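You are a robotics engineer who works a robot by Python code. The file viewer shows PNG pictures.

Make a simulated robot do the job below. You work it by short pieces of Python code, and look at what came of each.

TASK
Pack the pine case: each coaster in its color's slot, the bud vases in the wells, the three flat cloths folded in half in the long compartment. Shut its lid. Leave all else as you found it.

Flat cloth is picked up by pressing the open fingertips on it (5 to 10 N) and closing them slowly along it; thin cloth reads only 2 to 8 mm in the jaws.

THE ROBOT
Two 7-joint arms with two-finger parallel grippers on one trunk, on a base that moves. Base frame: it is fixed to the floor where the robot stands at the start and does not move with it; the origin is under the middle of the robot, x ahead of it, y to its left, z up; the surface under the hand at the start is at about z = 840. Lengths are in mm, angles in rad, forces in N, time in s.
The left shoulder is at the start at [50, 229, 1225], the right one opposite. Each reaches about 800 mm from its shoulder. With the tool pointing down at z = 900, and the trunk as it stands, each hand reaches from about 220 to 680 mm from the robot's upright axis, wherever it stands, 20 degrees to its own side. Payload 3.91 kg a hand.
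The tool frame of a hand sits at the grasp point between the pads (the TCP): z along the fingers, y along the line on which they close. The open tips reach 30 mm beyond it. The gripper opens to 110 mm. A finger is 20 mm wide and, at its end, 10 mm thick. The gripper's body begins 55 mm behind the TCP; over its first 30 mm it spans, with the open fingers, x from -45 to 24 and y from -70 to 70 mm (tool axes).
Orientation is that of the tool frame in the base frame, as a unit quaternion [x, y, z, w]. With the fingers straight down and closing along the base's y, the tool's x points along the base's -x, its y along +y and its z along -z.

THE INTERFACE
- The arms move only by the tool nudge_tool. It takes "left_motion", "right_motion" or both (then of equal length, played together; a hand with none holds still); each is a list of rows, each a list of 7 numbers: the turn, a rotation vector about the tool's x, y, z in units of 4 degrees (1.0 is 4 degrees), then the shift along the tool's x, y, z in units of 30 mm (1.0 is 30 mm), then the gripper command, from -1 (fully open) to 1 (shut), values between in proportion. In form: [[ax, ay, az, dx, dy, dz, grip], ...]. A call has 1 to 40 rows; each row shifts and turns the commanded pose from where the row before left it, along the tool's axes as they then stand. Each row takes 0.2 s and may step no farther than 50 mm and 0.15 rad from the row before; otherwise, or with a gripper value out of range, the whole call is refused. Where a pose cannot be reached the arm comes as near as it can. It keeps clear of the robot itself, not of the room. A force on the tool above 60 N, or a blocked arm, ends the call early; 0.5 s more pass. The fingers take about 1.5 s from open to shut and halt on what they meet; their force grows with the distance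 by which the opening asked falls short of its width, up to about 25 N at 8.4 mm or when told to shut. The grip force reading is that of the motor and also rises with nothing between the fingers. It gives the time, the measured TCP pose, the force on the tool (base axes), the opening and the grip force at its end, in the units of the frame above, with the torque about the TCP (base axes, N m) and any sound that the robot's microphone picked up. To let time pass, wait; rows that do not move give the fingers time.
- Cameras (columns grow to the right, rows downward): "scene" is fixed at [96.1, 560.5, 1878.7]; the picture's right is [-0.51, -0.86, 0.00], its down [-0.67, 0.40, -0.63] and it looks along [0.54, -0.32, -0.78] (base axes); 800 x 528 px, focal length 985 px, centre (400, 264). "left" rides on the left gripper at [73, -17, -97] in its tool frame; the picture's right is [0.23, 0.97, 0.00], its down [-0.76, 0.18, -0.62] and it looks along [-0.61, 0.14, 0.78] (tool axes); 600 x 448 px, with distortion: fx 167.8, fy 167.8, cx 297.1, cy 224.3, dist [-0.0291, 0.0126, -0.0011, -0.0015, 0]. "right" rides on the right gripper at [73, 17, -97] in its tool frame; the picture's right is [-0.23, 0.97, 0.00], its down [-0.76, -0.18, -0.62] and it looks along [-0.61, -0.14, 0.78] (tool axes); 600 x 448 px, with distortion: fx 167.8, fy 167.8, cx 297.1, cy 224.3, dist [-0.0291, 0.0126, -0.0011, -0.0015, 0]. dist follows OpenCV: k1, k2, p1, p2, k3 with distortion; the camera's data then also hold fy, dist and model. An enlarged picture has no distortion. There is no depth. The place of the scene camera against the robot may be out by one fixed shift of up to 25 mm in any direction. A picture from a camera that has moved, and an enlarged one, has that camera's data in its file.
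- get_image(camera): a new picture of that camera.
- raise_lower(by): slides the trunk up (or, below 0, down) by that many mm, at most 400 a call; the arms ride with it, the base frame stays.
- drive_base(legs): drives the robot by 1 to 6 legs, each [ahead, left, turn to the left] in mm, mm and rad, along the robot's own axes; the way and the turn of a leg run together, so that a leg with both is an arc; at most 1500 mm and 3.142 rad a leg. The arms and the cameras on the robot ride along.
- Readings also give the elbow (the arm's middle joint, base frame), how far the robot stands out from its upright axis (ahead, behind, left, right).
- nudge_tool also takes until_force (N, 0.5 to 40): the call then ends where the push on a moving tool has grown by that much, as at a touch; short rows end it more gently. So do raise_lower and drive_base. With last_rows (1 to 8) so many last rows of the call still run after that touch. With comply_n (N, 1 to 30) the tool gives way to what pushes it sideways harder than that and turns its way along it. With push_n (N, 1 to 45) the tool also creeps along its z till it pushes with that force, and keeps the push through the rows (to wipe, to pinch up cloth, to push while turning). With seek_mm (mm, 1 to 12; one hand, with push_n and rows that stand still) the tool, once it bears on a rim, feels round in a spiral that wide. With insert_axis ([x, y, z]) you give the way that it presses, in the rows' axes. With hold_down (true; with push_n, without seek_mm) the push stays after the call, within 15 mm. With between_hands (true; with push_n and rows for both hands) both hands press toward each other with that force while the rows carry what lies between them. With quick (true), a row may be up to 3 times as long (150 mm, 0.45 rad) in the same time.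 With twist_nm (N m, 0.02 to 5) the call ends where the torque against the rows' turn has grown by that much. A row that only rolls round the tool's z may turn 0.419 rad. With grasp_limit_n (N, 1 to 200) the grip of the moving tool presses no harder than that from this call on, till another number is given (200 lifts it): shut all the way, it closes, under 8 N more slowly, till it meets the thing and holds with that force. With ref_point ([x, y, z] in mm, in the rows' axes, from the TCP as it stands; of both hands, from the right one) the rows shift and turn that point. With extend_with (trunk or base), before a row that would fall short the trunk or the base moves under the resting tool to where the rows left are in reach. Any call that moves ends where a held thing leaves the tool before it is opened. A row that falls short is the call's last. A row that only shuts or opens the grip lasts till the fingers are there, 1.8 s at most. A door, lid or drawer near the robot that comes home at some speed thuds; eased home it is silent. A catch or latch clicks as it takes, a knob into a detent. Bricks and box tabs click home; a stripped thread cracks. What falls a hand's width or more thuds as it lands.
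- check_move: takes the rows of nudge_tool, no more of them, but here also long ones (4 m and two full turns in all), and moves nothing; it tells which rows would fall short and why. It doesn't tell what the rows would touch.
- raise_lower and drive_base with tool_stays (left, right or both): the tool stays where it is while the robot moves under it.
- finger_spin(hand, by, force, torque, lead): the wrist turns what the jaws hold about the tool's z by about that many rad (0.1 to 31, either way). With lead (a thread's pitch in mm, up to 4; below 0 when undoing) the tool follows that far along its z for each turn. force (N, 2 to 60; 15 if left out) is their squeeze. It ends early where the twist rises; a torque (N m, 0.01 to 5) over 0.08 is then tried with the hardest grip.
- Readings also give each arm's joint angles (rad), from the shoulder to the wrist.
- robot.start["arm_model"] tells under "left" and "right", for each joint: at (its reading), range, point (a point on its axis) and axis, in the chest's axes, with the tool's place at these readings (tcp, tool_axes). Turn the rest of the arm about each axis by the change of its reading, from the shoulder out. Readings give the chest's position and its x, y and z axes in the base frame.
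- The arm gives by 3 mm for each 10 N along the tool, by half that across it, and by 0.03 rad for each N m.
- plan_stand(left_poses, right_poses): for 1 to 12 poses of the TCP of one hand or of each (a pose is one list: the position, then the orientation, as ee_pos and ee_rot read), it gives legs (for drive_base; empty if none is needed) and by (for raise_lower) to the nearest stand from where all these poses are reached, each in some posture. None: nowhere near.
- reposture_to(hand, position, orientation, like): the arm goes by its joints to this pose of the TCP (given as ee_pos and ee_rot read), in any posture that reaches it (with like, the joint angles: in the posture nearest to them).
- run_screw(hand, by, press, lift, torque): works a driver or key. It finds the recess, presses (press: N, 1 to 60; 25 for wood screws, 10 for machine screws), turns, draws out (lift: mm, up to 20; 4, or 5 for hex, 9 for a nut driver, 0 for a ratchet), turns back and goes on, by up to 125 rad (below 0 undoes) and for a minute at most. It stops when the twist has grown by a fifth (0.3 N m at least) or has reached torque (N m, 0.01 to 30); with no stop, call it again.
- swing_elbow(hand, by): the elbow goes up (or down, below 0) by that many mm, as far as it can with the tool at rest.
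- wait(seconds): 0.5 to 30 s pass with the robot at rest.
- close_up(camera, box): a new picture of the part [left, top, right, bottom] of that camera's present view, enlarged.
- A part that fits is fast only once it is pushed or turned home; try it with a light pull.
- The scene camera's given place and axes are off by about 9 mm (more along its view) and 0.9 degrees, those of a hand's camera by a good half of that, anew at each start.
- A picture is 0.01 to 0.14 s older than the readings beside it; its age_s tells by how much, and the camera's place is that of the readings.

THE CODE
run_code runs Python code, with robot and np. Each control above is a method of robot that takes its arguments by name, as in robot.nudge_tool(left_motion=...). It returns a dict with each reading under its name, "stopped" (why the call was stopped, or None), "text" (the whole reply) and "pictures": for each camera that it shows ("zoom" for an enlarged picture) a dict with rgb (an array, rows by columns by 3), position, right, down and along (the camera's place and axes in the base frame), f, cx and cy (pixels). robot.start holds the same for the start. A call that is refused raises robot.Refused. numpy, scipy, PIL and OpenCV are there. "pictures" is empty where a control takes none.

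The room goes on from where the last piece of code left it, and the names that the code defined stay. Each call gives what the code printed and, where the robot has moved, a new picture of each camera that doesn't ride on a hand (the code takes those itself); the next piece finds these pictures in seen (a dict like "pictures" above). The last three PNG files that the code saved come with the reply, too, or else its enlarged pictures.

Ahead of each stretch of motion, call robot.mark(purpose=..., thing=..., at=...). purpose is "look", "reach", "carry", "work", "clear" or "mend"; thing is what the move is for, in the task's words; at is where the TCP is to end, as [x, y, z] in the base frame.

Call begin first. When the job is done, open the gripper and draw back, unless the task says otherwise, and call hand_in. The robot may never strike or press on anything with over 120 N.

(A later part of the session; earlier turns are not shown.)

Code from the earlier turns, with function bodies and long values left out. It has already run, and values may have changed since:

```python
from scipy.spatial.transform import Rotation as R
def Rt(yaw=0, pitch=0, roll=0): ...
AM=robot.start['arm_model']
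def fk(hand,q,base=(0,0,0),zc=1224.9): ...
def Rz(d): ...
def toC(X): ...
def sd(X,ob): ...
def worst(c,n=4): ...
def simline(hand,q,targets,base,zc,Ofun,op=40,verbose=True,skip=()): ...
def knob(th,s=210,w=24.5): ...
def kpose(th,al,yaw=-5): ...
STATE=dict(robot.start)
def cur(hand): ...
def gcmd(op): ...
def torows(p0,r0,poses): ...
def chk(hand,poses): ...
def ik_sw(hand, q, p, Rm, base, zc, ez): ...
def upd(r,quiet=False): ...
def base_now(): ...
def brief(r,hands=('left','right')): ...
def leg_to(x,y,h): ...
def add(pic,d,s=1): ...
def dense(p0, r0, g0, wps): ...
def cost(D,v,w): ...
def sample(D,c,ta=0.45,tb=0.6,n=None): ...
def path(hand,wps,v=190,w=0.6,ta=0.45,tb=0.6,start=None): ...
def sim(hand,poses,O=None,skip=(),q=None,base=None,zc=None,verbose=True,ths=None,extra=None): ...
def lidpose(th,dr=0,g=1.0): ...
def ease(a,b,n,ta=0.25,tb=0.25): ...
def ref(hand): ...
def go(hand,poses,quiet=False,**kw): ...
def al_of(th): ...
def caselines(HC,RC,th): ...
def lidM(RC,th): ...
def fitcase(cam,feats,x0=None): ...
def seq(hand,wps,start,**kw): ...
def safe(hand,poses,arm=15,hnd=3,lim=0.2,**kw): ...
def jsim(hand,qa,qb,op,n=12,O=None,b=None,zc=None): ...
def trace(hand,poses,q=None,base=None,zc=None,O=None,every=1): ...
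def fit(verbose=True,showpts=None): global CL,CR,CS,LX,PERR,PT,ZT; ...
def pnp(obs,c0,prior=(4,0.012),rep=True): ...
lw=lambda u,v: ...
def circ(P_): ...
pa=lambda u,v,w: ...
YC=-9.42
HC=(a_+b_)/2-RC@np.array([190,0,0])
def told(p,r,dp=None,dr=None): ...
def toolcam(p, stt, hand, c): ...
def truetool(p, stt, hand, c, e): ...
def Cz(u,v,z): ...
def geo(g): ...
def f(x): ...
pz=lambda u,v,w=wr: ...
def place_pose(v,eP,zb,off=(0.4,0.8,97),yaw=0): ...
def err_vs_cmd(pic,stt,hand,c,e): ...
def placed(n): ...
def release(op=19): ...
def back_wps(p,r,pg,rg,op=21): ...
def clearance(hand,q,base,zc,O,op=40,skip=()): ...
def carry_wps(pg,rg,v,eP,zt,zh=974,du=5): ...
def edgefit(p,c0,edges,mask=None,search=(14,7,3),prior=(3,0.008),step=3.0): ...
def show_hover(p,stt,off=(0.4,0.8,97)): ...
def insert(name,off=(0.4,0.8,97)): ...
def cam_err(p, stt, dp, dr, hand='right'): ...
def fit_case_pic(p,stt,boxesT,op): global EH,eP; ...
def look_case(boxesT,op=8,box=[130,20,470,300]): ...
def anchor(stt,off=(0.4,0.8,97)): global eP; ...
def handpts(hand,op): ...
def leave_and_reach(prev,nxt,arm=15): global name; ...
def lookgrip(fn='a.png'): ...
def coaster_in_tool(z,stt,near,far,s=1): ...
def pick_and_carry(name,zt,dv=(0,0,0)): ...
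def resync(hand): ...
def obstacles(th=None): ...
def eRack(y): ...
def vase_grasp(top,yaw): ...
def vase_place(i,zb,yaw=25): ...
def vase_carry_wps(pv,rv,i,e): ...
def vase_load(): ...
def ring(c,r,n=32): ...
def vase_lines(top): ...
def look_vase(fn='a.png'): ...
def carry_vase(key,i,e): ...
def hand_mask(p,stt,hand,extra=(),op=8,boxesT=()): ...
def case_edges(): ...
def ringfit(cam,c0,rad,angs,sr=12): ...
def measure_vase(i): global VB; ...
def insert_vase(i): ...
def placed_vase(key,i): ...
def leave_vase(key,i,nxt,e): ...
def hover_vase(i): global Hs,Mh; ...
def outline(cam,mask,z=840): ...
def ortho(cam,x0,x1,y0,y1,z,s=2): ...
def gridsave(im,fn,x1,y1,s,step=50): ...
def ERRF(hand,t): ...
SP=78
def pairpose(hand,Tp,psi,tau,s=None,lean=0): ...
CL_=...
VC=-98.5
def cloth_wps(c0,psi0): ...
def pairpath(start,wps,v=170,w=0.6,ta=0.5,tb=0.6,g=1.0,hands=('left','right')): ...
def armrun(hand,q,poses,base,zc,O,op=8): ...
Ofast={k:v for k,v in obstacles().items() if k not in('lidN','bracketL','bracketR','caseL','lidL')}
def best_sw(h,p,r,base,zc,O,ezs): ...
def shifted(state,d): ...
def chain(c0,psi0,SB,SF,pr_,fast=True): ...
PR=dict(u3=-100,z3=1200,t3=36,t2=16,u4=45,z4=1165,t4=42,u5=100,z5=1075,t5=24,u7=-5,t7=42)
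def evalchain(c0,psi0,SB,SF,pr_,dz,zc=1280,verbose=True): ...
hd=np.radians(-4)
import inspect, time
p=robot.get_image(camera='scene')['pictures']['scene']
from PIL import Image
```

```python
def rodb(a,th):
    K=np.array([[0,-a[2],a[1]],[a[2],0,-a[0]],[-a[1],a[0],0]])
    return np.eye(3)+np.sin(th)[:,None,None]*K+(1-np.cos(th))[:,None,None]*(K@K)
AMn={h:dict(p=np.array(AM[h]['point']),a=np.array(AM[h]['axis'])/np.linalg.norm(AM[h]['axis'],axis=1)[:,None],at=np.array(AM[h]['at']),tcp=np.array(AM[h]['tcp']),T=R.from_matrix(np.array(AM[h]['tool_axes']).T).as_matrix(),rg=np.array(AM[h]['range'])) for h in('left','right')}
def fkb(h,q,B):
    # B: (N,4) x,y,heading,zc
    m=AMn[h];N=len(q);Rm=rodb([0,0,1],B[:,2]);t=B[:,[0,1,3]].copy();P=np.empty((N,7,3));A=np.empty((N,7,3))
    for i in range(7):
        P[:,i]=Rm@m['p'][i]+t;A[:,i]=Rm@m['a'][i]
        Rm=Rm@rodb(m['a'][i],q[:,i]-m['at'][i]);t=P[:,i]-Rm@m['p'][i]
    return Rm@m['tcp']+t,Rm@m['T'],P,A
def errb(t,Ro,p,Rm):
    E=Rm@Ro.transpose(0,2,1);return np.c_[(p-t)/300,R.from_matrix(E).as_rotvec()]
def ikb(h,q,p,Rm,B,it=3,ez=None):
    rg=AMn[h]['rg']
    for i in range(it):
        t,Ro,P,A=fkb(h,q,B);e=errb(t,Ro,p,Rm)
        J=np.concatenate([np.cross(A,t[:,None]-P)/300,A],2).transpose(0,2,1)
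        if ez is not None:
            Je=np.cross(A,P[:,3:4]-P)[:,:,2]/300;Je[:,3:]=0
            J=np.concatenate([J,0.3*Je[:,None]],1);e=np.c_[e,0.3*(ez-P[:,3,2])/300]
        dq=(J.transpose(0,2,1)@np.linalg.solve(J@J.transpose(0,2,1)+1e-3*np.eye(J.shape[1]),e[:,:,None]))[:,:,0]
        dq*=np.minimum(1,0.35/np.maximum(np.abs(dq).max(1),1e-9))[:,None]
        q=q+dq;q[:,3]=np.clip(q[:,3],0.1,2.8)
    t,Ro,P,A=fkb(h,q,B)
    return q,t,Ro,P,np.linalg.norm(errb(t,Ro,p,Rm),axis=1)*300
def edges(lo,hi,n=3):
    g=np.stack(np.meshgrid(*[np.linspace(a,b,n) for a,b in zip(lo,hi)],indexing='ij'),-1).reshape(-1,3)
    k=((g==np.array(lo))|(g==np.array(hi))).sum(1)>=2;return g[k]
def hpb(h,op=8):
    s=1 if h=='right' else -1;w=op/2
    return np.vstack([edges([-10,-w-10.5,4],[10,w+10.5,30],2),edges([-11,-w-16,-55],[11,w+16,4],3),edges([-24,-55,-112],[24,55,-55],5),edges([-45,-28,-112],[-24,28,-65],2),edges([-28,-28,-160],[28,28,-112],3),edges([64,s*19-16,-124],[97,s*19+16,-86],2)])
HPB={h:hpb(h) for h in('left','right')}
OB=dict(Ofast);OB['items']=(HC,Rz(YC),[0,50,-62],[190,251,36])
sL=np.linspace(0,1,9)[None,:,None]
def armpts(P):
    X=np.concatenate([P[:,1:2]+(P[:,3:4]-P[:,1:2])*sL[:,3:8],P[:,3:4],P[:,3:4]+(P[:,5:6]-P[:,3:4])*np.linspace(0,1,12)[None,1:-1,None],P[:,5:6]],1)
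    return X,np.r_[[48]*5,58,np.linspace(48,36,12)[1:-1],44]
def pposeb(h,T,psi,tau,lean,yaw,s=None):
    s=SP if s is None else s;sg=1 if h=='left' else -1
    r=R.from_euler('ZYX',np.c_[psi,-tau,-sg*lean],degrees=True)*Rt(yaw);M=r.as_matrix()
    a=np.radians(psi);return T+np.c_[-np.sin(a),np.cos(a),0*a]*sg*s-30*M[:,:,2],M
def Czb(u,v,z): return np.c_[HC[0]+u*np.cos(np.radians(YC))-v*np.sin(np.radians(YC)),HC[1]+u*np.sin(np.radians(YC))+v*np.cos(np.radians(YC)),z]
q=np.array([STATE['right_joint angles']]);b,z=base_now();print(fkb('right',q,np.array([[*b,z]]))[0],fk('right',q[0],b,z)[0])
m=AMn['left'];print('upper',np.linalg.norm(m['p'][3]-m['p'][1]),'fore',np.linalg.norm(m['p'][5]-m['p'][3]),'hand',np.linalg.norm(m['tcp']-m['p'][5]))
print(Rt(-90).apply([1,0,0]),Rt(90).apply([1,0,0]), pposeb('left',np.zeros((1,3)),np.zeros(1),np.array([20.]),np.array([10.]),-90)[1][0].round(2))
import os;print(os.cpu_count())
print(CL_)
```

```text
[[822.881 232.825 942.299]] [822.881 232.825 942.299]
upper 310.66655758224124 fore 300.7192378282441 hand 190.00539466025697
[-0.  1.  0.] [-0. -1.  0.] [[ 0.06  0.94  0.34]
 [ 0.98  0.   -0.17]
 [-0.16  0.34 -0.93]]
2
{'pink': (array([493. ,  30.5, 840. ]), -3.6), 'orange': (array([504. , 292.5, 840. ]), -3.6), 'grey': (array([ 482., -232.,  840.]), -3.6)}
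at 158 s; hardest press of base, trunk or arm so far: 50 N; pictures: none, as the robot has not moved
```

```python
def sdf(X,ob):
    o,M,lo,hi=ob;lo=np.array(lo,np.float32);hi=np.array(hi,np.float32);Y=(X-o.astype(np.float32))@M.astype(np.float32)
    d=np.abs(Y-(lo+hi)/2)-(hi-lo)/2;mx=np.maximum(np.maximum(d[...,0],d[...,1]),d[...,2]);np.maximum(d,0,out=d)
    return np.sqrt(np.einsum('...i,...i->...',d,d))+np.minimum(mx,0)
YAW={'left':-90,'right':-90}
QS={'left':np.array([1.7,0.6,-1.8,1.0,1.5,-1.0,0.3]),'right':np.array([1.7,0.6,-1.8,1.0,1.5,-1.0,0.3])}
def margins(h,q,t,Ro,P,err,B,out,hand=True):
    def put(k,v): out[h[0]+k]=np.minimum(out.get(h[0]+k,1e9),v)
    X,rad=armpts(P);X=X.astype(np.float32);rg=AMn[h]['rg']
    put('shelf',(sdf(X,OB['shelf'])-rad).min(1)-35);put('lid',np.minimum(np.minimum(sdf(X,OB['lidF']),sdf(X,OB['lid'])),sdf(X,OB['knob'])).__sub__(rad).min(1)-25)
    put('wall',np.minimum(sdf(X,OB['rightwall']),sdf(X,OB['backwall'])).__sub__(rad).min(1)-35)
    m=np.minimum(q-rg[:,0],rg[:,1]-q);m[:,3]=np.minimum(q[:,3]-0.15,rg[3,1]-q[:,3]);put('lim',(m.min(1)-0.3)*150);put('err',30-20*err)
    # own torso and head
    Y=(X[:,5:]-B[:,None,[0,1,3]])@rodb([0,0,1],B[:,2]);d=np.abs(Y-[0,0,0])-[130,160,450];d=np.linalg.norm(np.maximum(d,0),axis=-1)-rad[5:]
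    put('self',d.min(1)-30)
    if hand:
        H=(HPB[h]@Ro.transpose(0,2,1)+t[:,None]).astype(np.float32)
        put('hlid',np.minimum(np.minimum(sdf(H,OB['lidF']),sdf(H,OB['lid'])),sdf(H,OB['knob'])).min(1)-15);put('hshelf',sdf(H[:,60:],OB['shelf']).min(1)-25)
def runpath(h,q,Wp,B,out,nsub,cloth=None,log=None):
    # Wp: (N,K,6): x,y,z,psi,tau,lean
    for k in range(Wp.shape[1]-1):
        n=nsub[k]
        for s in np.arange(1,n+1)/n:
            w=Wp[:,k]*(1-s)+Wp[:,k+1]*s;p,M=pposeb(h,w[:,:3],w[:,3],w[:,4],w[:,5],YAW[h])
            q,t,Ro,P,err=ikb(h,q,p,M,B,2);margins(h,q,t,Ro,P,err,B,out)
            if log is not None: log.append((w[0].copy(),q[0].copy(),P[0,3].copy(),P[0,5].copy()))
    return q
def clothmargin(Wp,L=105):
    s=np.linspace(0,1,8)[None,None,:,None];X=(Wp[:,:-1,None,:3]*(1-s)+Wp[:,1:,None,:3]*s).reshape(len(Wp),-1,3)
    Y=(X-HC)@Rz(YC);u=Y[...,0];zb=X[...,2]-L
    du=np.maximum(np.maximum(-66-u,u+10),0);return np.where(du>0,np.maximum(du-8,zb-1089),zb-1089).min(1)
def cem(f,x0,sig,lo,hi,N=160,G=30,seed=0,tmax=80):
    rs=np.random.RandomState(seed);x=np.array(x0,float);sig=np.array(sig,float);Cv=np.eye(len(x));best=(-1e9,x);t0=time.time();ne=N//5;wt=np.log(ne+.5)-np.log(np.arange(1,ne+1));wt/=wt.sum()
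    for g in range(G):
        Z=rs.multivariate_normal(np.zeros(len(x)),Cv,N);X=np.clip(x+Z*sig,lo,hi);X[0]=best[1];X[1]=x;s=f(X);s=np.nan_to_num(s,nan=-1e6);o=np.argsort(-s)
        if s[o[0]]>best[0]: best=(s[o[0]],X[o[0]].copy())
        Z=(X[o[:ne]]-x)/sig;Cv=0.7*Cv+0.3*(Z.T*wt)@Z;x=x+sig*(wt@Z)
        if time.time()-t0>tmax: break
    print('gens',g+1,'best',round(best[0],1));return best[1]
def score(out):
    M=np.array(list(out.values()));return -8*np.log(np.exp(-np.clip(M,-500,200)/8).sum(0))
def wp(u,v,z,tau,lean=0,psi=None):
    N=max(np.size(a) for a in(u,v,z,tau,lean));o=np.ones(N);return np.c_[Czb(u*o,v*o,z*o),(YC if psi is None else psi)*o,tau*o,lean*o]
BRUSH=0;MODE='fwd'
def f1(X,ret=False):
    N=len(X);B=np.c_[X[:,0],X[:,1],np.radians(X[:,2]),X[:,3]];o=np.ones(N);c0=CL_['pink'][0]
    lay=[wp(140*o,VC,866,10),wp(35*o,VC,950,-12)] if MODE=='fwd' else [wp(50*o,VC,866,-14),wp(155*o,VC,950,12)]
    Wp=np.stack(lay+[wp(X[:,6],VC-8,X[:,7],X[:,8]),wp(X[:,9],-135,X[:,10],X[:,11]),wp(X[:,12],-140,X[:,13],X[:,14]),wp(X[:,15],-150,X[:,16],X[:,17]),np.c_[o[:,None]*(c0+[0,0,105]),-3.6*o,0*o,0*o],np.c_[o[:,None]*c0,-3.6*o,0*o,0*o]],1)
    out={};logs={}
    for j,h in enumerate(('left','right')):
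        w=Wp[:,0];p,M=pposeb(h,w[:,:3],w[:,3],w[:,4],w[:,5],YAW[h]);q,t,Ro,P,err=ikb(h,np.tile(QS[h],(N,1)),p,M,B,10,ez=X[:,4+j]);margins(h,q,t,Ro,P,err,B,out)
        logs[h]=[(w[0],q[0],P[0,3],P[0,5])];runpath(h,q,Wp,B,out,[2,3,4,3,3,3,1],log=logs[h] if ret else None)
    out['cloth']=clothmargin(Wp[:,1:7])+BRUSH
    if ret: return out,logs
    return score(out)
def report(f,x,every=2):
    out,logs=f(np.array([x]),True);print(np.round(x).astype(int).tolist());print(sorted([(int(v[0]),k) for k,v in out.items()])[:10])
    for h in logs:
        for w,q,e,wr in logs[h][::every]: print(' ',h[0],'uvz',toC(w[:3])[:2].round(),w[2].round(),'tau',w[4].round(),'q',q.round(2),'elb',e.round(),'wr',wr.round())
x0=[205,110,-4,1260,1245,1245, 80,1060,15, 10,1195,45, -70,1195,40, -120,1100,15]
sg=[10,20,5,25,20,20, 20,25,10, 15,15,10, 15,15,10, 15,25,10]
lo=[120,60,-25,1100,1150,1150, 20,980,-10, -20,1100,0, -120,1100,0, -170,1000,-10];hi=[215,220,15,1280,1330,1330, 160,1150,60, 100,1260,80, -40,1260,80, -80,1200,50]
t0=time.time();report(f1,x0);print(time.time()-t0)
xa=cem(f1,x0,sg,lo,hi,G=60,tmax=60);report(f1,xa)
```

```text
[205, 110, -4, 1260, 1245, 1245, 80, 1060, 15, 10, 1195, 45, -70, 1195, 40, -120, 1100, 15]
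[(-122, 'rlim'), (-65, 'lshelf'), (-46, 'llim'), (-46, 'rshelf'), (-13, 'rwall'), (-9, 'lhshelf'), (-2, 'llid'), (0, 'lhlid'), (0, 'rhlid'), (1, 'cloth')]
  l uvz [140. -98.] 866.0 tau 10.0 q [ 1.57  0.06 -2.31  0.98  1.89 -0.84 -0.79] elb [ 581.  316. 1245.] wr [ 761.  138. 1083.]
  l uvz [ 35. -98.] 950.0 tau -12.0 q [ 1.75  0.18 -2.21  1.26  2.13 -1.21 -0.81] elb [ 578.  354. 1303.] wr [ 740.  142. 1165.]
  l uvz [  65. -104.] 1023.0 tau 6.0 q [ 1.99  0.24 -2.23  1.51  1.97 -1.03 -0.61] elb [ 558.  373. 1373.] wr [ 701.  143. 1242.]
  l uvz [  62. -114.] 1094.0 tau 22.0 q [ 2.24  0.26 -2.28  1.78  1.76 -0.88 -0.3 ] elb [ 521.  382. 1439.] wr [ 636.  144. 1297.]
  l uvz [  27. -128.] 1161.0 tau 38.0 q [ 2.51  0.24 -2.28  2.07  1.52 -0.83  0.1 ] elb [ 465.  382. 1498.] wr [ 550.  143. 1336.]
  l uvz [ -17. -137.] 1195.0 tau 43.0 q [ 2.67  0.25 -2.21  2.23  1.48 -0.87  0.27] elb [ 425.  384. 1525.] wr [ 488.  145. 1355.]
  l uvz [ -70. -140.] 1195.0 tau 40.0 q [ 2.74  0.27 -2.12  2.34  1.62 -0.91  0.29] elb [ 404.  392. 1535.] wr [ 445.  149. 1364.]
  l uvz [-103. -147.] 1132.0 tau 23.0 q [ 2.57  0.24 -2.12  2.3   1.8  -0.89  0.16] elb [ 447.  380. 1512.] wr [ 464.  139. 1334.]
  l uvz [-128. -157.] 1048.0 tau 10.0 q [ 2.36  0.13 -2.2   2.25  1.82 -0.8   0.19] elb [ 499.  342. 1471.] wr [ 484.  124. 1265.]
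  l uvz [-144. -171.] 945.0 tau 0.0 q [ 2.08 -0.03 -2.35  2.12  1.73 -0.67  0.3 ] elb [ 545.  291. 1399.] wr [ 498.  108. 1165.]
  r uvz [140. -98.] 866.0 tau 10.0 q [ 1.56  0.17 -2.23  1.13  1.7  -0.89  2.63] elb [ 543. -181. 1245.] wr [ 735.  -16. 1083.]
  r uvz [ 35. -98.] 950.0 tau -12.0 q [ 1.71  0.3  -2.1   1.38  2.01 -1.23  2.58] elb [ 533. -217. 1291.] wr [ 714.  -12. 1165.]
  r uvz [  65. -104.] 1023.0 tau 6.0 q [ 1.94  0.36 -2.14  1.62  1.82 -1.11  2.79] elb [ 511. -235. 1358.] wr [ 675.  -11. 1242.]
  r uvz [  62. -114.] 1094.0 tau 22.0 q [ 2.18  0.42 -2.18  1.89  1.61 -1.06  3.06] elb [ 475. -251. 1416.] wr [ 611.  -10. 1297.]
  r uvz [  27. -128.] 1161.0 tau 38.0 q [ 2.42  0.48 -2.18  2.19  1.42 -1.11  3.34] elb [ 425. -264. 1464.] wr [ 525.  -11. 1336.]
  r uvz [ -17. -137.] 1195.0 tau 43.0 q [ 2.56  0.51 -2.12  2.37  1.42 -1.19  3.47] elb [ 391. -270. 1487.] wr [ 463.   -9. 1355.]
  r uvz [ -70. -140.] 1195.0 tau 40.0 q [ 2.62  0.52 -2.03  2.47  1.58 -1.22  3.52] elb [ 374. -271. 1497.] wr [ 419.   -5. 1363.]
  r uvz [-103. -147.] 1132.0 tau 23.0 q [ 2.48  0.55 -2.07  2.47  1.69 -1.14  3.44] elb [ 403. -281. 1470.] wr [ 439.  -15. 1334.]
  r uvz [-128. -157.] 1048.0 tau 10.0 q [ 2.26  0.55 -2.22  2.46  1.6  -1.03  3.39] elb [ 445. -285. 1425.] wr [ 463.  -31. 1265.]
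  r uvz [-144. -171.] 945.0 tau 0.0 q [ 1.98  0.51 -2.39  2.33  1.41 -0.89  3.29] elb [ 489. -279. 1357.] wr [ 488.  -47. 1165.]
0.053777456283569336
gens 60 best -32.3
[211, 205, -12, 1129, 1190, 1186, 106, 1033, 27, -20, 1194, 43, -61, 1198, 31, -109, 1175, 20]
[(-23, 'rlid'), (-19, 'rlim'), (-16, 'rwall'), (-14, 'llid'), (-14, 'lshelf'), (-3, 'llim'), (-1, 'lhlid'), (0, 'cloth'), (0, 'rshelf'), (1, 'rhlid')]
  l uvz [140. -98.] 866.0 tau 10.0 q [ 1.81  0.12 -2.18  1.15  1.9  -1.07 -0.6 ] elb [ 610.  375. 1190.] wr [ 761.  138. 1083.]
  l uvz [ 35. -98.] 950.0 tau -12.0 q [ 1.93  0.2  -2.04  1.28  2.21 -1.45 -0.63] elb [ 602.  401. 1229.] wr [ 740.  142. 1165.]
  l uvz [  83. -104.] 1006.0 tau 14.0 q [ 2.15  0.23 -2.09  1.49  1.95 -1.2  -0.43] elb [ 576.  416. 1286.] wr [ 688.  145. 1219.]
  l uvz [  75. -114.] 1074.0 tau 31.0 q [ 2.36  0.23 -2.11  1.69  1.78 -1.11 -0.19] elb [ 537.  425. 1339.] wr [ 620.  146. 1262.]
  l uvz [  12. -128.] 1154.0 tau 39.0 q [ 2.59  0.24 -2.    1.84  1.82 -1.2  -0.06] elb [ 484.  438. 1384.] wr [ 531.  147. 1325.]
  l uvz [ -33. -137.] 1196.0 tau 39.0 q [ 2.69  0.24 -1.9   1.83  1.94 -1.3  -0.07] elb [ 457.  443. 1400.] wr [ 485.  145. 1367.]
  l uvz [ -61. -140.] 1198.0 tau 31.0 q [ 2.67  0.24 -1.85  1.78  2.09 -1.38 -0.13] elb [ 459.  442. 1399.] wr [ 482.  142. 1387.]
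  l uvz [ -93. -147.] 1183.0 tau 24.0 q [ 2.65  0.23 -1.81  1.79  2.19 -1.41 -0.11] elb [ 464.  437. 1397.] wr [ 473.  137. 1384.]
  l uvz [-121. -157.] 1098.0 tau 14.0 q [ 2.54  0.18 -1.85  1.91  2.24 -1.29  0.02] elb [ 491.  417. 1380.] wr [ 478.  124. 1312.]
  l uvz [-144. -171.] 945.0 tau 0.0 q [ 2.27  0.04 -2.03  1.99  2.15 -0.98  0.18] elb [ 544.  361. 1322.] wr [ 498.  108. 1165.]
  r uvz [140. -98.] 866.0 tau 10.0 q [ 1.8   0.26 -2.14  1.2   1.85 -1.07  2.38] elb [ 490. -156. 1186.] wr [ 735.  -16. 1083.]
  r uvz [ 35. -98.] 950.0 tau -12.0 q [ 1.94  0.34 -2.05  1.33  2.15 -1.48  2.36] elb [ 468. -174. 1227.] wr [ 714.  -12. 1165.]
  r uvz [  83. -104.] 1006.0 tau 14.0 q [ 2.13  0.43 -2.08  1.57  1.88 -1.21  2.53] elb [ 432. -194. 1274.] wr [ 662.   -9. 1219.]
  r uvz [  75. -114.] 1074.0 tau 31.0 q [ 2.34  0.54 -2.1   1.82  1.68 -1.11  2.73] elb [ 382. -215. 1312.] wr [ 594.   -8. 1262.]
  r uvz [  12. -128.] 1154.0 tau 39.0 q [ 2.58  0.68 -2.04  2.04  1.7  -1.21  2.8 ] elb [ 312. -238. 1337.] wr [ 505.   -7. 1325.]
  r uvz [ -33. -137.] 1196.0 tau 39.0 q [ 2.7   0.75 -1.97  2.08  1.84 -1.32  2.76] elb [ 276. -246. 1342.] wr [ 459.   -9. 1367.]
  r uvz [ -61. -140.] 1198.0 tau 31.0 q [ 2.72  0.75 -1.94  2.03  2.   -1.42  2.7 ] elb [ 272. -246. 1344.] wr [ 456.  -11. 1387.]
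  r uvz [ -93. -147.] 1183.0 tau 24.0 q [ 2.72  0.79 -1.94  2.06  2.11 -1.49  2.69] elb [ 266. -253. 1338.] wr [ 447.  -17. 1384.]
  r uvz [-121. -157.] 1098.0 tau 14.0 q [ 2.62  0.86 -2.01  2.22  2.1  -1.42  2.7 ] elb [ 278. -272. 1312.] wr [ 457.  -30. 1312.]
  r uvz [-144. -171.] 945.0 tau 0.0 q [ 2.3   0.85 -2.24  2.32  1.87 -1.22  2.68] elb [ 330. -283. 1264.] wr [ 488.  -47. 1165.]
at 158 s; hardest press of base, trunk or arm so far: 50 N; pictures: none, as the robot has not moved
```

```python
YAW={'left':-90,'right':90}
def wps2(X):
    o=np.ones(len(X));ln=X[:,18]
    lay=[wp(140*o,VC,866,X[:,16],ln),wp(38*o,VC,948,X[:,17],ln)] if MODE=='fwd' else [wp(50*o,VC,866,X[:,16],ln),wp(152*o,VC,948,X[:,17],ln)]
    return np.stack(lay+[wp(X[:,6],VC-8,X[:,7],X[:,8],ln),wp(X[:,9],-125,X[:,10],X[:,11],ln),wp(X[:,12],X[:,15],X[:,13],X[:,14],ln)],1)
def f2(X,ret=False):
    N=len(X);B=np.c_[X[:,0],X[:,1],np.radians(X[:,2]),X[:,3]];Wp=wps2(X);out={};logs={}
    for j,h in enumerate(('left','right')):
        w=Wp[:,0];p,M=pposeb(h,w[:,:3],w[:,3],w[:,4],w[:,5],YAW[h]);q,t,Ro,P,err=ikb(h,np.tile(QS[h],(N,1)),p,M,B,9,ez=X[:,4+j]);margins(h,q,t,Ro,P,err,B,out)
        logs[h]=[(w[0],q[0],P[0,3],P[0,5])];runpath(h,q,Wp,B,out,[2,3,3,3],log=logs[h] if ret else None)
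    out['cloth']=2*np.minimum(clothmargin(Wp[:,1:]),X[:,13]-105-1089)+2*BRUSH+15
    out['tablefront']=3*(215-X[:,0]-np.maximum(0,np.abs(X[:,2]+4)-8)*1.5)+25
    if ret: return out,logs
    return score(out)
lo=[120,60,-30,1050,1120,1120, 20,980,-10, -20,1050,0, -80,1100,0,-170, -25,-25,-10];hi=[215,260,20,1280,1330,1330, 170,1150,60, 140,1260,80, 100,1260,80,-135, 25,35,15]
sg=[10,25,5,30,20,20, 20,25,10, 20,20,10, 20,15,10,10, 6,6,5]
res={}
for MODE,tf,tt in(('fwd',5,-12),('back',-18,10)):
    x0=[205,180,-10,1160,1200,1200, 110,1030,22, 60,1120,38, 0,1195,42,-140, tf,tt,0]
    res[MODE]=cem(f2,x0,sg,lo,hi,G=90,tmax=45);report(f2,res[MODE])
```

```text
gens 90 best -12.4
[215, 60, -9, 1150, 1193, 1167, 134, 1003, 31, 134, 1141, 61, 100, 1196, 68, -135, -1, -16, 2]
[(-3, 'llid'), (3, 'llim'), (3, 'lshelf'), (6, 'rlid'), (9, 'rlim'), (11, 'rwall'), (13, 'rshelf'), (14, 'lhshelf'), (15, 'lhlid'), (15, 'rhlid')]
  l uvz [140. -98.] 866.0 tau -1.0 q [ 1.76  0.38 -2.15  1.18  1.99 -1.18 -0.92] elb [ 602.  332. 1193.] wr [ 805.  137. 1086.]
  l uvz [ 38. -98.] 948.0 tau -16.0 q [ 1.95  0.51 -2.11  1.48  2.16 -1.44 -0.8 ] elb [ 580.  374. 1242.] wr [ 757.  145. 1160.]
  l uvz [ 102. -104.] 985.0 tau 15.0 q [ 2.12  0.58 -2.17  1.72  1.78 -1.09 -0.56] elb [ 556.  396. 1281.] wr [ 704.  148. 1197.]
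  l uvz [ 134. -113.] 1049.0 tau 41.0 q [ 2.29  0.6  -2.24  1.94  1.31 -0.92 -0.16] elb [ 530.  406. 1315.] wr [ 649.  148. 1216.]
  l uvz [ 134. -125.] 1141.0 tau 61.0 q [ 2.43  0.61 -2.22  2.09  0.96 -1.    0.13] elb [ 504.  414. 1341.] wr [ 598.  144. 1247.]
  l uvz [ 111. -132.] 1178.0 tau 66.0 q [ 2.51  0.62 -2.18  2.16  0.96 -1.06  0.17] elb [ 487.  420. 1354.] wr [ 568.  143. 1268.]
  r uvz [140. -98.] 866.0 tau -1.0 q [ 1.66 -0.03 -2.05  0.87  2.   -1.27 -0.75] elb [ 539. -193. 1167.] wr [ 777.  -29. 1086.]
  r uvz [ 38. -98.] 948.0 tau -16.0 q [ 1.82  0.1  -1.94  1.22  2.18 -1.47 -0.57] elb [ 526. -234. 1220.] wr [ 730.  -21. 1160.]
  r uvz [ 102. -104.] 985.0 tau 15.0 q [ 2.03  0.16 -2.05  1.49  1.83 -1.13 -0.34] elb [ 502. -248. 1280.] wr [ 677.  -17. 1197.]
  r uvz [ 134. -113.] 1049.0 tau 41.0 q [ 2.26  0.16 -2.17  1.72  1.43 -0.96  0.05] elb [ 467. -245. 1336.] wr [ 622.  -17. 1216.]
  r uvz [ 134. -125.] 1141.0 tau 61.0 q [ 2.46  0.19 -2.2   1.91  1.12 -1.02  0.34] elb [ 424. -247. 1381.] wr [ 571.  -21. 1247.]
  r uvz [ 111. -132.] 1178.0 tau 66.0 q [ 2.55  0.23 -2.17  1.99  1.11 -1.07  0.37] elb [ 398. -254. 1398.] wr [ 540.  -23. 1268.]
gens 90 best -17.3
[215, 60, -12, 1154, 1203, 1167, 120, 1019, 26, 114, 1161, 62, 100, 1194, 64, -135, -17, 14, 5]
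[(-10, 'llid'), (-1, 'lshelf'), (0, 'llim'), (1, 'rlid'), (7, 'rlim'), (8, 'rshelf'), (9, 'rwall'), (10, 'lhshelf'), (14, 'cloth'), (15, 'lhlid')]
  l uvz [ 50. -98.] 866.0 tau -17.0 q [ 1.79  0.57 -2.19  1.44  2.14 -1.27 -0.87] elb [ 603.  368. 1203.] wr [ 776.  157. 1076.]
  l uvz [152. -99.] 948.0 tau 14.0 q [ 2.01  0.61 -2.21  1.55  1.83 -0.99 -0.73] elb [ 584.  383. 1255.] wr [ 762.  159. 1161.]
  l uvz [ 130. -104.] 996.0 tau 22.0 q [ 2.17  0.68 -2.24  1.78  1.69 -0.95 -0.53] elb [ 559.  407. 1286.] wr [ 710.  162. 1198.]
  l uvz [ 118. -113.] 1067.0 tau 38.0 q [ 2.38  0.73 -2.27  2.01  1.41 -0.92 -0.25] elb [ 525.  429. 1319.] wr [ 644.  164. 1239.]
  l uvz [ 114. -125.] 1161.0 tau 62.0 q [ 2.53  0.76 -2.25  2.2   0.98 -0.99  0.09] elb [ 496.  441. 1340.] wr [ 581.  162. 1264.]
  l uvz [ 105. -132.] 1183.0 tau 63.0 q [ 2.58  0.75 -2.22  2.21  1.03 -1.01  0.08] elb [ 487.  439. 1349.] wr [ 568.  158. 1282.]
  r uvz [ 50. -98.] 866.0 tau -17.0 q [ 1.64  0.   -2.    1.03  2.16 -1.35 -0.71] elb [ 523. -221. 1167.] wr [ 743.  -38. 1076.]
  r uvz [152. -99.] 948.0 tau 14.0 q [ 1.87  0.03 -2.06  1.16  1.9  -1.06 -0.58] elb [ 511. -227. 1238.] wr [ 730.  -36. 1161.]
  r uvz [ 130. -104.] 996.0 tau 22.0 q [ 2.05  0.1  -2.09  1.44  1.79 -0.98 -0.37] elb [ 487. -247. 1289.] wr [ 678.  -33. 1198.]
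  r uvz [ 118. -113.] 1067.0 tau 38.0 q [ 2.3   0.15 -2.14  1.72  1.56 -0.88 -0.05] elb [ 443. -253. 1351.] wr [ 612.  -31. 1239.]
  r uvz [ 114. -125.] 1161.0 tau 62.0 q [ 2.54  0.17 -2.2   1.94  1.13 -0.9   0.36] elb [ 389. -248. 1401.] wr [ 549.  -33. 1264.]
  r uvz [ 105. -132.] 1183.0 tau 63.0 q [ 2.59  0.2  -2.19  1.97  1.16 -0.9   0.33] elb [ 373. -255. 1410.] wr [ 536.  -37. 1282.]
at 158 s; hardest press of base, trunk or arm so far: 50 N; pictures: none, as the robot has not moved
```

```python
z=robot.close_up(camera='scene',box=[250,360,520,528])['pictures']['zoom'];print(z['rgb'].shape)
a=z['rgb'].astype(float);g=a[...,0];g=np.clip((g-np.percentile(g,35))/(np.percentile(g,99.5)-np.percentile(g,35)),0,1)
Image.fromarray((g*255).astype(np.uint8)).resize((1400,int(1400*g.shape[0]/g.shape[1]))).save('a.png')
Image.fromarray(z['rgb']).resize((1400,int(1400*g.shape[0]/g.shape[1]))).save('b.png')
Image.fromarray(robot.get_image(camera='left')['pictures']['left']['rgb']).resize((1200,896)).save('c.png')
```

```text
(528, 800, 3)
at 158 s; hardest press of base, trunk or arm so far: 50 N; pictures: a.png, b.png, c.png
```

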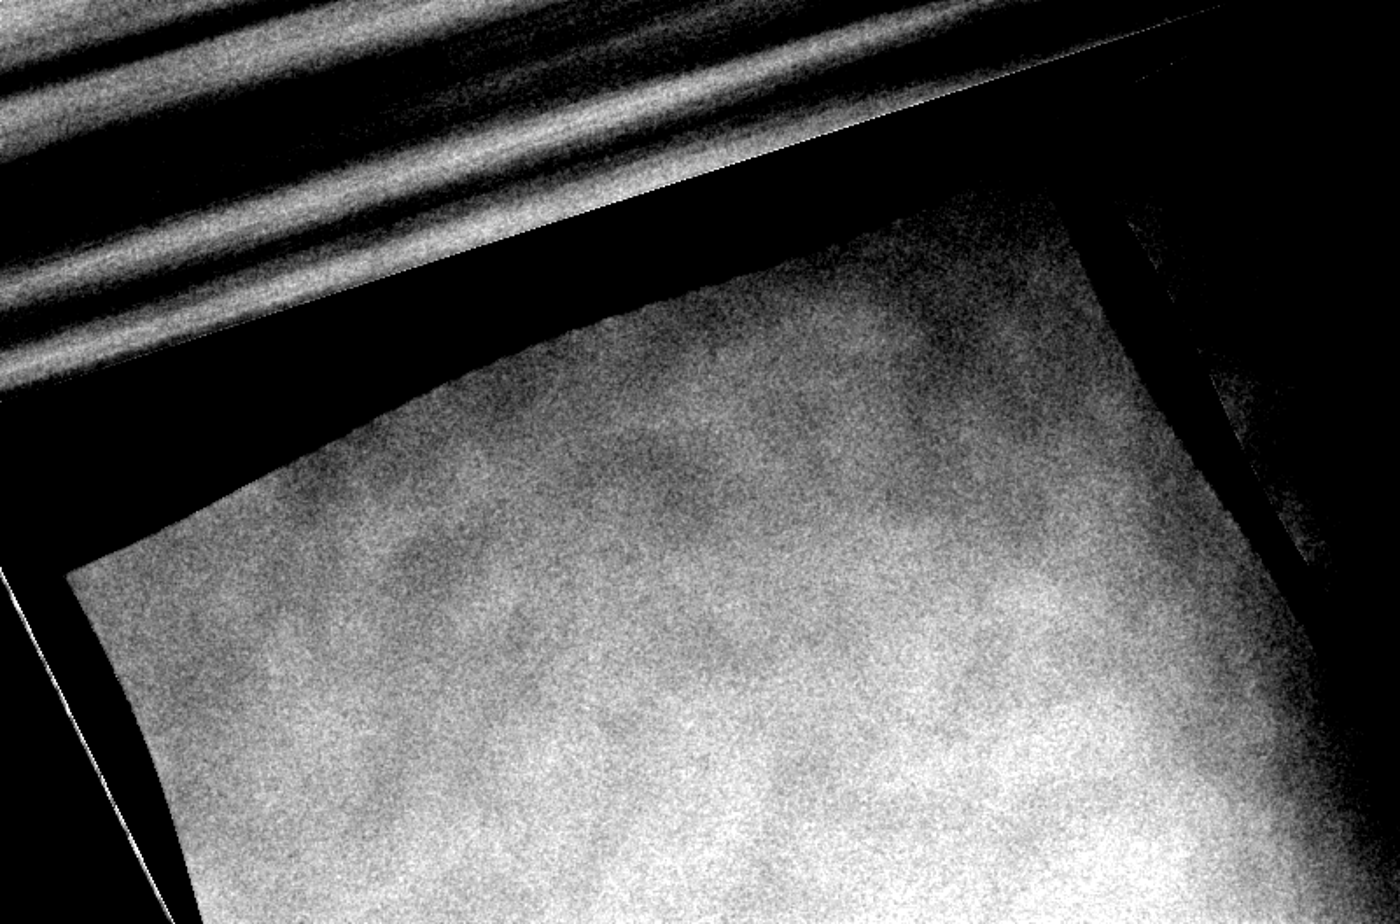

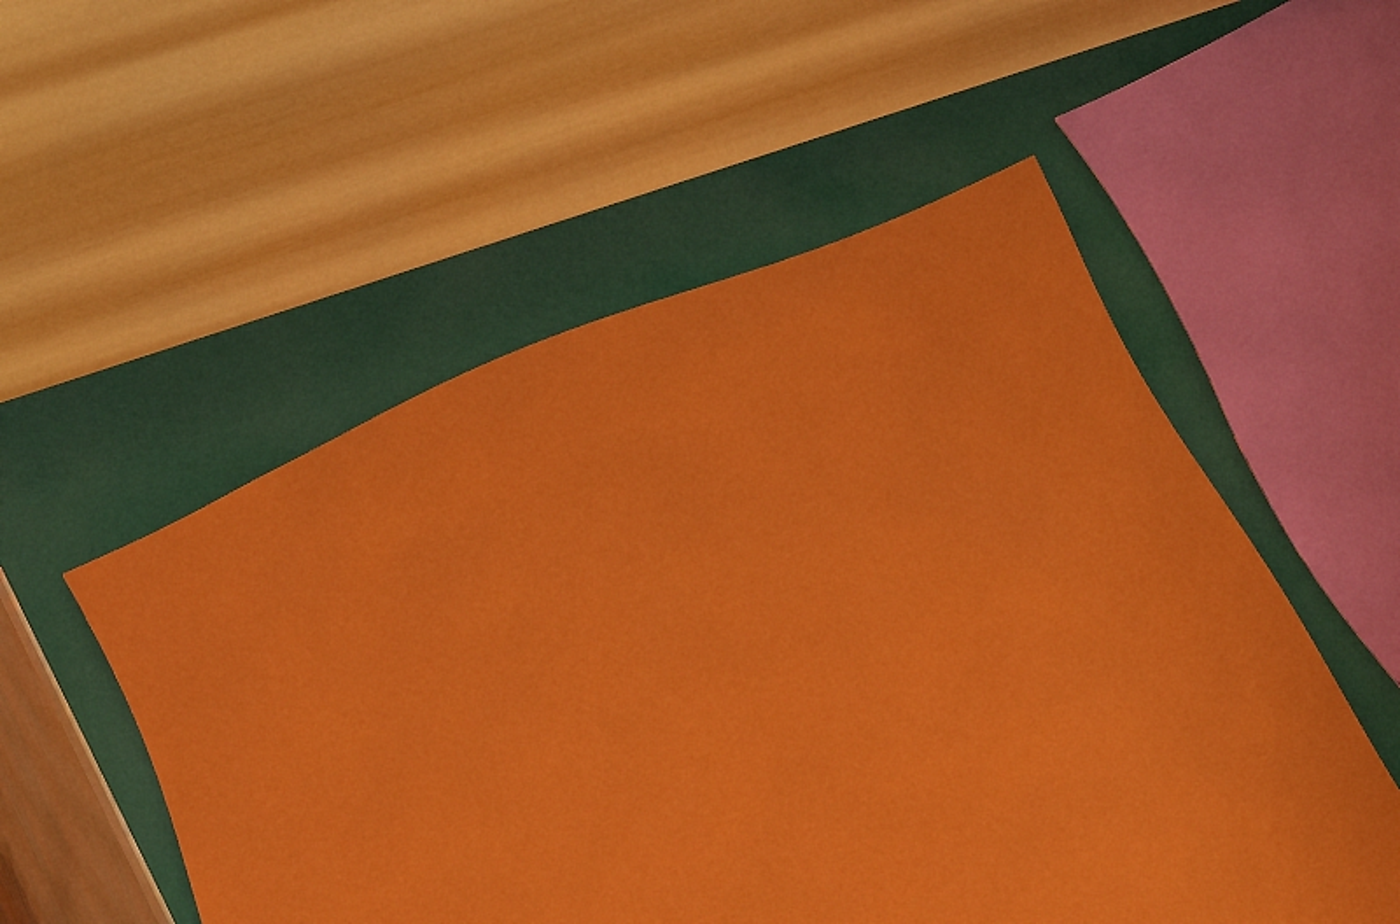

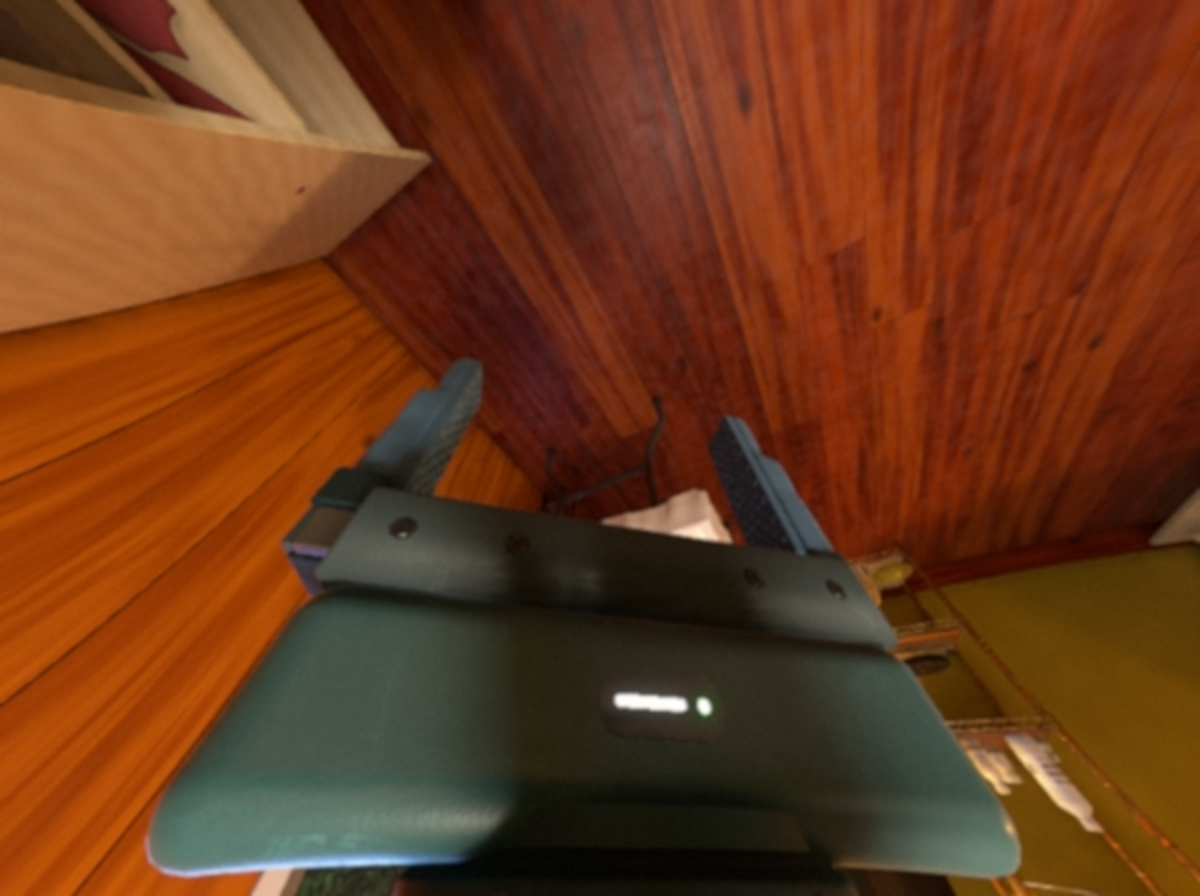

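```python
MODE='fwd'
lo=[120,40,-30,1050,1120,1120, 20,980,-10, -20,1050,0, -80,1222,0,-150, -8,-18,0];hi=[212,260,20,1280,1330,1330, 170,1150,60, 140,1260,62, 100,1260,62,-98, 12,0,0]
x0=[210,70,-9,1150,1200,1175, 125,1010,28, 110,1140,55, 40,1225,58,-120, 0,-14,0]
xl=cem(f2,x0,sg,lo,hi,G=90,tmax=45);report(f2,xl,1)
def setT(xl):
    global SFB,QT,TW
    out,logs=f2(np.array([xl]),True);SFB=np.array([xl[0],xl[1],np.radians(xl[2]),xl[3]]);QT={h:logs[h][-1][1] for h in logs};TW=wps2(np.array([xl]))[0,-1]
setT(xl)
def Tat(B):
    # carry pose in the world for stands B
    rel=Rz(-np.degrees(SFB[2]))[:2,:2]@(TW[:2]-SFB[:2]);c,s=np.cos(B[:,2]),np.sin(B[:,2]);o=np.ones(len(B))
    return np.c_[B[:,0]+c*rel[0]-s*rel[1],B[:,1]+s*rel[0]+c*rel[1],TW[2]*o,TW[3]+np.degrees(B[:,2]-SFB[2]),TW[4]*o,0*o]
def wps3(X):
    N=len(X);o=np.ones(N);B=np.c_[X[:,0],X[:,1],np.radians(X[:,2]),SFB[3]*o];T=Tat(B);c0=np.c_[o[:,None]*PC,PPSI*o,0*o,0*o];c1=c0+[0,0,105,0,0,0]
    mid=(T+c1)/2+np.c_[X[:,3:8],0*o];return B,np.stack([T,mid,c1,c0],1)
def clothm2(Wp,L=105):
    s=np.linspace(0,1,8)[None,None,:,None];X=(Wp[:,:-1,None,:4]*(1-s)+Wp[:,1:,None,:4]*s).reshape(len(Wp),-1,4);a=np.radians(X[...,3]);d=np.stack([-np.sin(a),np.cos(a),0*a],-1)
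    Y=np.concatenate([X[...,:3]+d*k-[0,0,L] for k in(-125,-60,0,60,125)],1)
    return np.minimum(sdf(Y,OB['lid']),sdf(Y,OB['lidF'])).min(1)
def f3(X,ret=False):
    N=len(X);B,Wp=wps3(X);out={};logs={}
    for h in('left','right'):
        q=np.tile(QT[h],(N,1));logs[h]=[]
        for s in(0,0.33,0.66):
            Bs=B*(1-s)+SFB*s;t,Ro,P,A=fkb(h,q,Bs);margins(h,q,t,Ro,P,np.zeros(N),Bs,out,False)
        q=runpath(h,q,Wp,B,out,[4,4,2],log=logs[h] if ret else None)
        t,Ro,P,A=fkb(h,q,B);H=HPB[h]@Ro.transpose(0,2,1)+t[:,None];out[h[0]+'hwall']=sdf(H,OB['rightwall']).min(1)-15
    out['cloth']=clothm2(Wp[:,:3])+10
    out['door']=B[:,1]+342-380
    s=score(out)-0.02*np.linalg.norm(B[:,:2]-SFB[:2],axis=1)-0.1*np.abs(X[:,2]-np.degrees(SFB[2]))-0.02*np.abs(X[:,3:8]).sum(1)
    if ret: return out,logs
    return s
PK={}
for nm,psi,x0 in(('pink',-3.6,[80,60,-9]),('orange',-3.6,[80,280,-5]),('grey',-93.6,[150,60,-50])):
    PC,PPSI=CL_[nm][0],psi
    PK[nm]=cem(f3,x0+[0]*5,[30,30,8,25,25,25,8,8],[-100,0,-90,-150,-150,-150,-40,-40],[190,450,40,150,150,150,40,40],N=100,G=35,tmax=15);print(nm);report(f3,PK[nm],3)
```

```text
gens 90 best -18.7
[202, 83, -5, 1171, 1200, 1187, 146, 1003, 36, 110, 1154, 62, 18, 1222, 62, -121, 5, -12, 0]
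[(-8, 'llid'), (-6, 'llim'), (-1, 'lhshelf'), (1, 'lshelf'), (3, 'rlid'), (4, 'rlim'), (6, 'rwall'), (8, 'rhshelf'), (9, 'lhlid'), (9, 'rhlid')]
  l uvz [140. -98.] 866.0 tau 5.0 q [ 1.7   0.22 -2.16  1.1   1.91 -1.09 -0.86] elb [ 582.  330. 1200.] wr [ 780.  135. 1085.]
  l uvz [ 89. -98.] 907.0 tau -3.0 q [ 1.8   0.29 -2.13  1.26  2.   -1.24 -0.83] elb [ 576.  352. 1230.] wr [ 761.  138. 1127.]
  l uvz [ 38. -98.] 948.0 tau -12.0 q [ 1.88  0.35 -2.09  1.38  2.11 -1.39 -0.79] elb [ 567.  369. 1253.] wr [ 742.  141. 1163.]
  l uvz [  74. -101.] 966.0 tau 4.0 q [ 1.98  0.38 -2.12  1.51  1.94 -1.19 -0.67] elb [ 556.  380. 1277.] wr [ 717.  143. 1186.]
  l uvz [ 110. -104.] 985.0 tau 20.0 q [ 2.06  0.39 -2.18  1.62  1.7  -0.99 -0.49] elb [ 547.  385. 1298.] wr [ 693.  144. 1191.]
  l uvz [ 146. -106.] 1003.0 tau 36.0 q [ 2.12  0.37 -2.27  1.7   1.36 -0.82 -0.19] elb [ 540.  379. 1313.] wr [ 675.  145. 1181.]
  l uvz [ 134. -113.] 1053.0 tau 45.0 q [ 2.24  0.39 -2.28  1.85  1.2  -0.85  0.01] elb [ 520.  388. 1342.] wr [ 637.  144. 1210.]
  l uvz [ 122. -119.] 1103.0 tau 53.0 q [ 2.34  0.41 -2.26  1.96  1.06 -0.91  0.16] elb [ 500.  395. 1364.] wr [ 603.  144. 1235.]
  l uvz [ 110. -125.] 1154.0 tau 62.0 q [ 2.43  0.43 -2.23  2.05  0.96 -0.99  0.26] elb [ 482.  401. 1381.] wr [ 573.  143. 1257.]
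  l uvz [  80. -124.] 1176.0 tau 62.0 q [ 2.52  0.46 -2.2   2.13  1.04 -1.02  0.24] elb [ 460.  414. 1395.] wr [ 543.  149. 1280.]
  l uvz [  49. -122.] 1199.0 tau 62.0 q [ 2.62  0.5  -2.16  2.2   1.14 -1.06  0.21] elb [ 436.  427. 1407.] wr [ 513.  155. 1302.]
  l uvz [  18. -121.] 1222.0 tau 62.0 q [ 2.71  0.54 -2.11  2.26  1.26 -1.09  0.17] elb [ 412.  439. 1416.] wr [ 483.  162. 1325.]
  r uvz [140. -98.] 866.0 tau 5.0 q [ 1.66  0.12 -2.06  1.06  1.82 -1.15 -0.62] elb [ 537. -199. 1187.] wr [ 755.  -19. 1085.]
  r uvz [ 89. -98.] 907.0 tau -3.0 q [ 1.74  0.19 -2.01  1.21  1.93 -1.29 -0.58] elb [ 530. -218. 1213.] wr [ 735.  -16. 1127.]
  r uvz [ 38. -98.] 948.0 tau -12.0 q [ 1.8   0.24 -1.95  1.33  2.06 -1.42 -0.53] elb [ 523. -232. 1233.] wr [ 716.  -12. 1163.]
  r uvz [  74. -101.] 966.0 tau 4.0 q [ 1.91  0.27 -2.    1.46  1.87 -1.26 -0.41] elb [ 513. -241. 1263.] wr [ 691.  -11. 1186.]
  r uvz [ 110. -104.] 985.0 tau 20.0 q [ 2.    0.27 -2.08  1.57  1.64 -1.11 -0.24] elb [ 503. -243. 1287.] wr [ 667.  -10. 1191.]
  r uvz [ 146. -106.] 1003.0 tau 36.0 q [ 2.06  0.26 -2.17  1.66  1.34 -1.    0.  ] elb [ 497. -237. 1304.] wr [ 649.  -10. 1181.]
  r uvz [ 134. -113.] 1053.0 tau 45.0 q [ 2.19  0.29 -2.18  1.81  1.22 -1.04  0.15] elb [ 475. -245. 1337.] wr [ 612.   -9. 1210.]
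  r uvz [ 122. -119.] 1103.0 tau 53.0 q [ 2.3   0.32 -2.17  1.93  1.12 -1.1   0.27] elb [ 452. -252. 1363.] wr [ 577.  -10. 1235.]
  r uvz [ 110. -125.] 1154.0 tau 62.0 q [ 2.41  0.34 -2.16  2.03  1.03 -1.17  0.35] elb [ 429. -257. 1384.] wr [ 547.  -11. 1257.]
  r uvz [  80. -124.] 1176.0 tau 62.0 q [ 2.49  0.36 -2.11  2.1   1.12 -1.21  0.34] elb [ 410. -259. 1399.] wr [ 517.   -5. 1280.]
  r uvz [  49. -122.] 1199.0 tau 62.0 q [ 2.56  0.37 -2.05  2.15  1.22 -1.26  0.32] elb [ 390. -261. 1413.] wr [ 487.    1. 1302.]
  r uvz [  18. -121.] 1222.0 tau 62.0 q [ 2.64  0.38 -1.98  2.19  1.33 -1.3   0.3 ] elb [ 369. -262. 1425.] wr [ 457.    8. 1325.]
gens 35 best -16.3
pink
[42, 166, -9, 0, 0, 0, -1, -7]
[(-6, 'llim'), (1, 'rhlid'), (4, 'rlim'), (5, 'rlid'), (15, 'rwall'), (16, 'lhlid'), (21, 'llid'), (29, 'lerr'), (29, 'rerr'), (32, 'rself')]
  l uvz [-151. -103.] 1187.0 tau 52.0 q [ 2.65  0.49 -2.11  2.19  1.41 -1.07  0.1 ] elb [ 288.  491. 1415.] wr [ 344.  210. 1321.]
  l uvz [-148. -132.] 1084.0 tau 24.0 q [ 2.38  0.34 -2.1   1.91  1.82 -1.1  -0.17] elb [ 351.  437. 1379.] wr [ 420.  160. 1285.]
  l uvz [-145. -161.] 980.0 tau 6.0 q [ 2.09  0.2  -2.13  1.67  1.98 -1.11 -0.25] elb [ 403.  387. 1314.] wr [ 478.  120. 1198.]
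  l uvz [-144. -171.] 840.0 tau 0.0 q [ 1.79  0.09 -2.25  1.49  1.9  -0.96 -0.26] elb [ 431.  349. 1227.] wr [ 498.  108. 1060.]
  r uvz [-151. -103.] 1187.0 tau 52.0 q [ 2.58  0.44 -2.    2.16  1.42 -1.25  0.2 ] elb [ 197. -206. 1410.] wr [ 311.   58. 1321.]
  r uvz [-148. -132.] 1084.0 tau 24.0 q [ 2.34  0.53 -2.06  1.99  1.73 -1.18 -0.21] elb [ 237. -239. 1355.] wr [ 395.    7. 1285.]
  r uvz [-145. -161.] 980.0 tau 6.0 q [ 2.08  0.54 -2.13  1.8   1.85 -1.17 -0.53] elb [ 276. -249. 1294.] wr [ 464.  -35. 1198.]
  r uvz [-144. -171.] 840.0 tau 0.0 q [ 1.79  0.46 -2.24  1.63  1.76 -1.   -0.61] elb [ 314. -234. 1219.] wr [ 488.  -47. 1060.]
gens 35 best -13.4
orange
[94, 145, 14, 0, 0, 0, 12, 0]
[(-6, 'llim'), (4, 'rlim'), (28, 'lerr'), (29, 'rerr'), (30, 'rlid'), (31, 'rhlid'), (32, 'rself'), (42, 'rshelf'), (44, 'lself'), (46, 'cloth')]
  l uvz [-145.   75.] 1187.0 tau 54.0 q [ 2.67  0.53 -2.12  2.24  1.36 -1.08  0.12] elb [ 183.  550. 1412.] wr [ 342.  314. 1316.]
  l uvz [-158.   81.] 1084.0 tau 31.0 q [ 2.48  0.5  -2.18  2.15  1.64 -1.06 -0.03] elb [ 229.  554. 1384.] wr [ 391.  327. 1273.]
  l uvz [-172.   88.] 980.0 tau 8.0 q [ 2.16  0.5  -2.21  1.88  1.88 -1.06 -0.62] elb [ 286.  567. 1316.] wr [ 477.  367. 1198.]
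  l uvz [-176.   90.] 840.0 tau 0.0 q [ 1.84  0.38 -2.31  1.68  1.8  -0.93 -0.75] elb [ 340.  546. 1236.] wr [ 509.  370. 1060.]
  r uvz [-145.   75.] 1187.0 tau 54.0 q [ 2.58  0.39 -1.98  2.17  1.4  -1.26  0.25] elb [ 382. -123. 1414.] wr [ 373.  161. 1316.]
  r uvz [-158.   81.] 1084.0 tau 31.0 q [ 2.35  0.38 -2.02  2.05  1.61 -1.15  0.02] elb [ 432. -108. 1371.] wr [ 432.  177. 1273.]
  r uvz [-172.   88.] 980.0 tau 8.0 q [ 2.09  0.28 -2.06  1.87  1.85 -1.15  0.08] elb [ 474.  -66. 1314.] wr [ 480.  211. 1198.]
  r uvz [-176.   90.] 840.0 tau 0.0 q [ 1.8   0.19 -2.21  1.73  1.74 -0.96  0.15] elb [ 502.  -33. 1230.] wr [ 499.  215. 1060.]
gens 35 best -21.3
grey
[55, 172, -50, 0, 0, 0, -2, -11]
[(-6, 'llim'), (-1, 'rwall'), (1, 'llid'), (4, 'rlim'), (15, 'lerr'), (20, 'lshelf'), (28, 'rerr'), (32, 'rself'), (44, 'lself'), (54, 'lwall')]
  l uvz [-228. -399.] 1187.0 tau 51.0 q [ 2.62  0.59 -2.16  2.15  1.4  -0.96 -0.12] elb [ 477.  271. 1396.] wr [ 354.    6. 1324.]
  l uvz [-178. -413.] 1083.0 tau 20.0 q [ 2.23  0.48 -2.14  1.56  2.   -1.07 -1.1 ] elb [ 509.  184. 1335.] wr [ 477. -112. 1290.]
  l uvz [-129. -427.] 980.0 tau 5.0 q [ 1.86  0.24 -2.12  0.95  2.1  -1.28 -1.67] elb [ 495.   88. 1249.] wr [ 544. -205. 1199.]
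  l uvz [-112. -431.] 840.0 tau 0.0 q [ 1.5   0.   -2.15  0.41  2.09 -1.28 -1.97] elb [ 447.   32. 1136.] wr [ 560. -237. 1060.]
  r uvz [-228. -399.] 1187.0 tau 51.0 q [ 2.56  0.31 -1.98  2.05  1.49 -1.31  0.27] elb [ -40. -194. 1417.] wr [ 219.  -72. 1324.]
  r uvz [-178. -413.] 1083.0 tau 20.0 q [ 2.23  0.17 -2.    1.6   1.88 -1.36  0.15] elb [  42. -226. 1353.] wr [ 326. -150. 1290.]
  r uvz [-129. -427.] 980.0 tau 5.0 q [ 1.93  0.05 -2.04  1.25  1.98 -1.3   0.17] elb [  98. -237. 1272.] wr [ 388. -207. 1199.]
  r uvz [-112. -431.] 840.0 tau 0.0 q [ 1.63 -0.04 -2.13  1.03  1.94 -1.14  0.15] elb [ 128. -232. 1180.] wr [ 404. -227. 1060.]
at 158 s; hardest press of base, trunk or arm so far: 50 N; pictures: none, as the robot has not moved
```

```python
def xfer(p,r,Ba,Bb):
    # pose seen from stand Ba -> same pose relative to stand Bb
    d=np.degrees(Bb[2]-Ba[2]);return Rz(d)@(np.array(p)-[Ba[0],Ba[1],Ba[3]])+[Bb[0],Bb[1],Bb[3]],R.from_euler('z',d,degrees=True)*r
def Bnow():
    b,z=base_now();return np.array([*b,z])
Bp=np.array([80,85,np.radians(-5),1171]);mv={}
for h in('left','right'):
    ps=[xfer(*pairpose(h,CL_['pink'][0]+[0,0,dz],-3.6,0),Bp,Bnow()) for dz in(105,0,105)]+[xfer(*pairpose(h,TW[:3],TW[3],TW[4]),SFB,Bnow())]
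    mv[h+'_motion']=torows(*cur(h),[(p,r,0.) for p,r in ps])
print(robot.check_move(**mv)['text'])
for s in(60,50,40):
    for h in('left','right'):
        ps=[xfer(*pairpose(h,CL_['pink'][0]+[0,0,dz],-3.6,0,s=ss),Bp,Bnow()) for dz,ss in((105,78),(0,s))]
        mv[h+'_motion']=torows(*cur(h),[(p,r,0.) for p,r in ps])
    print(s,robot.check_move(**mv)['text'])
```

```text
every row is in reach
60 every row is in reach
50 every row is in reach
40 every row is in reach
at 158 s; hardest press of base, trunk or arm so far: 50 N; pictures: scene
```

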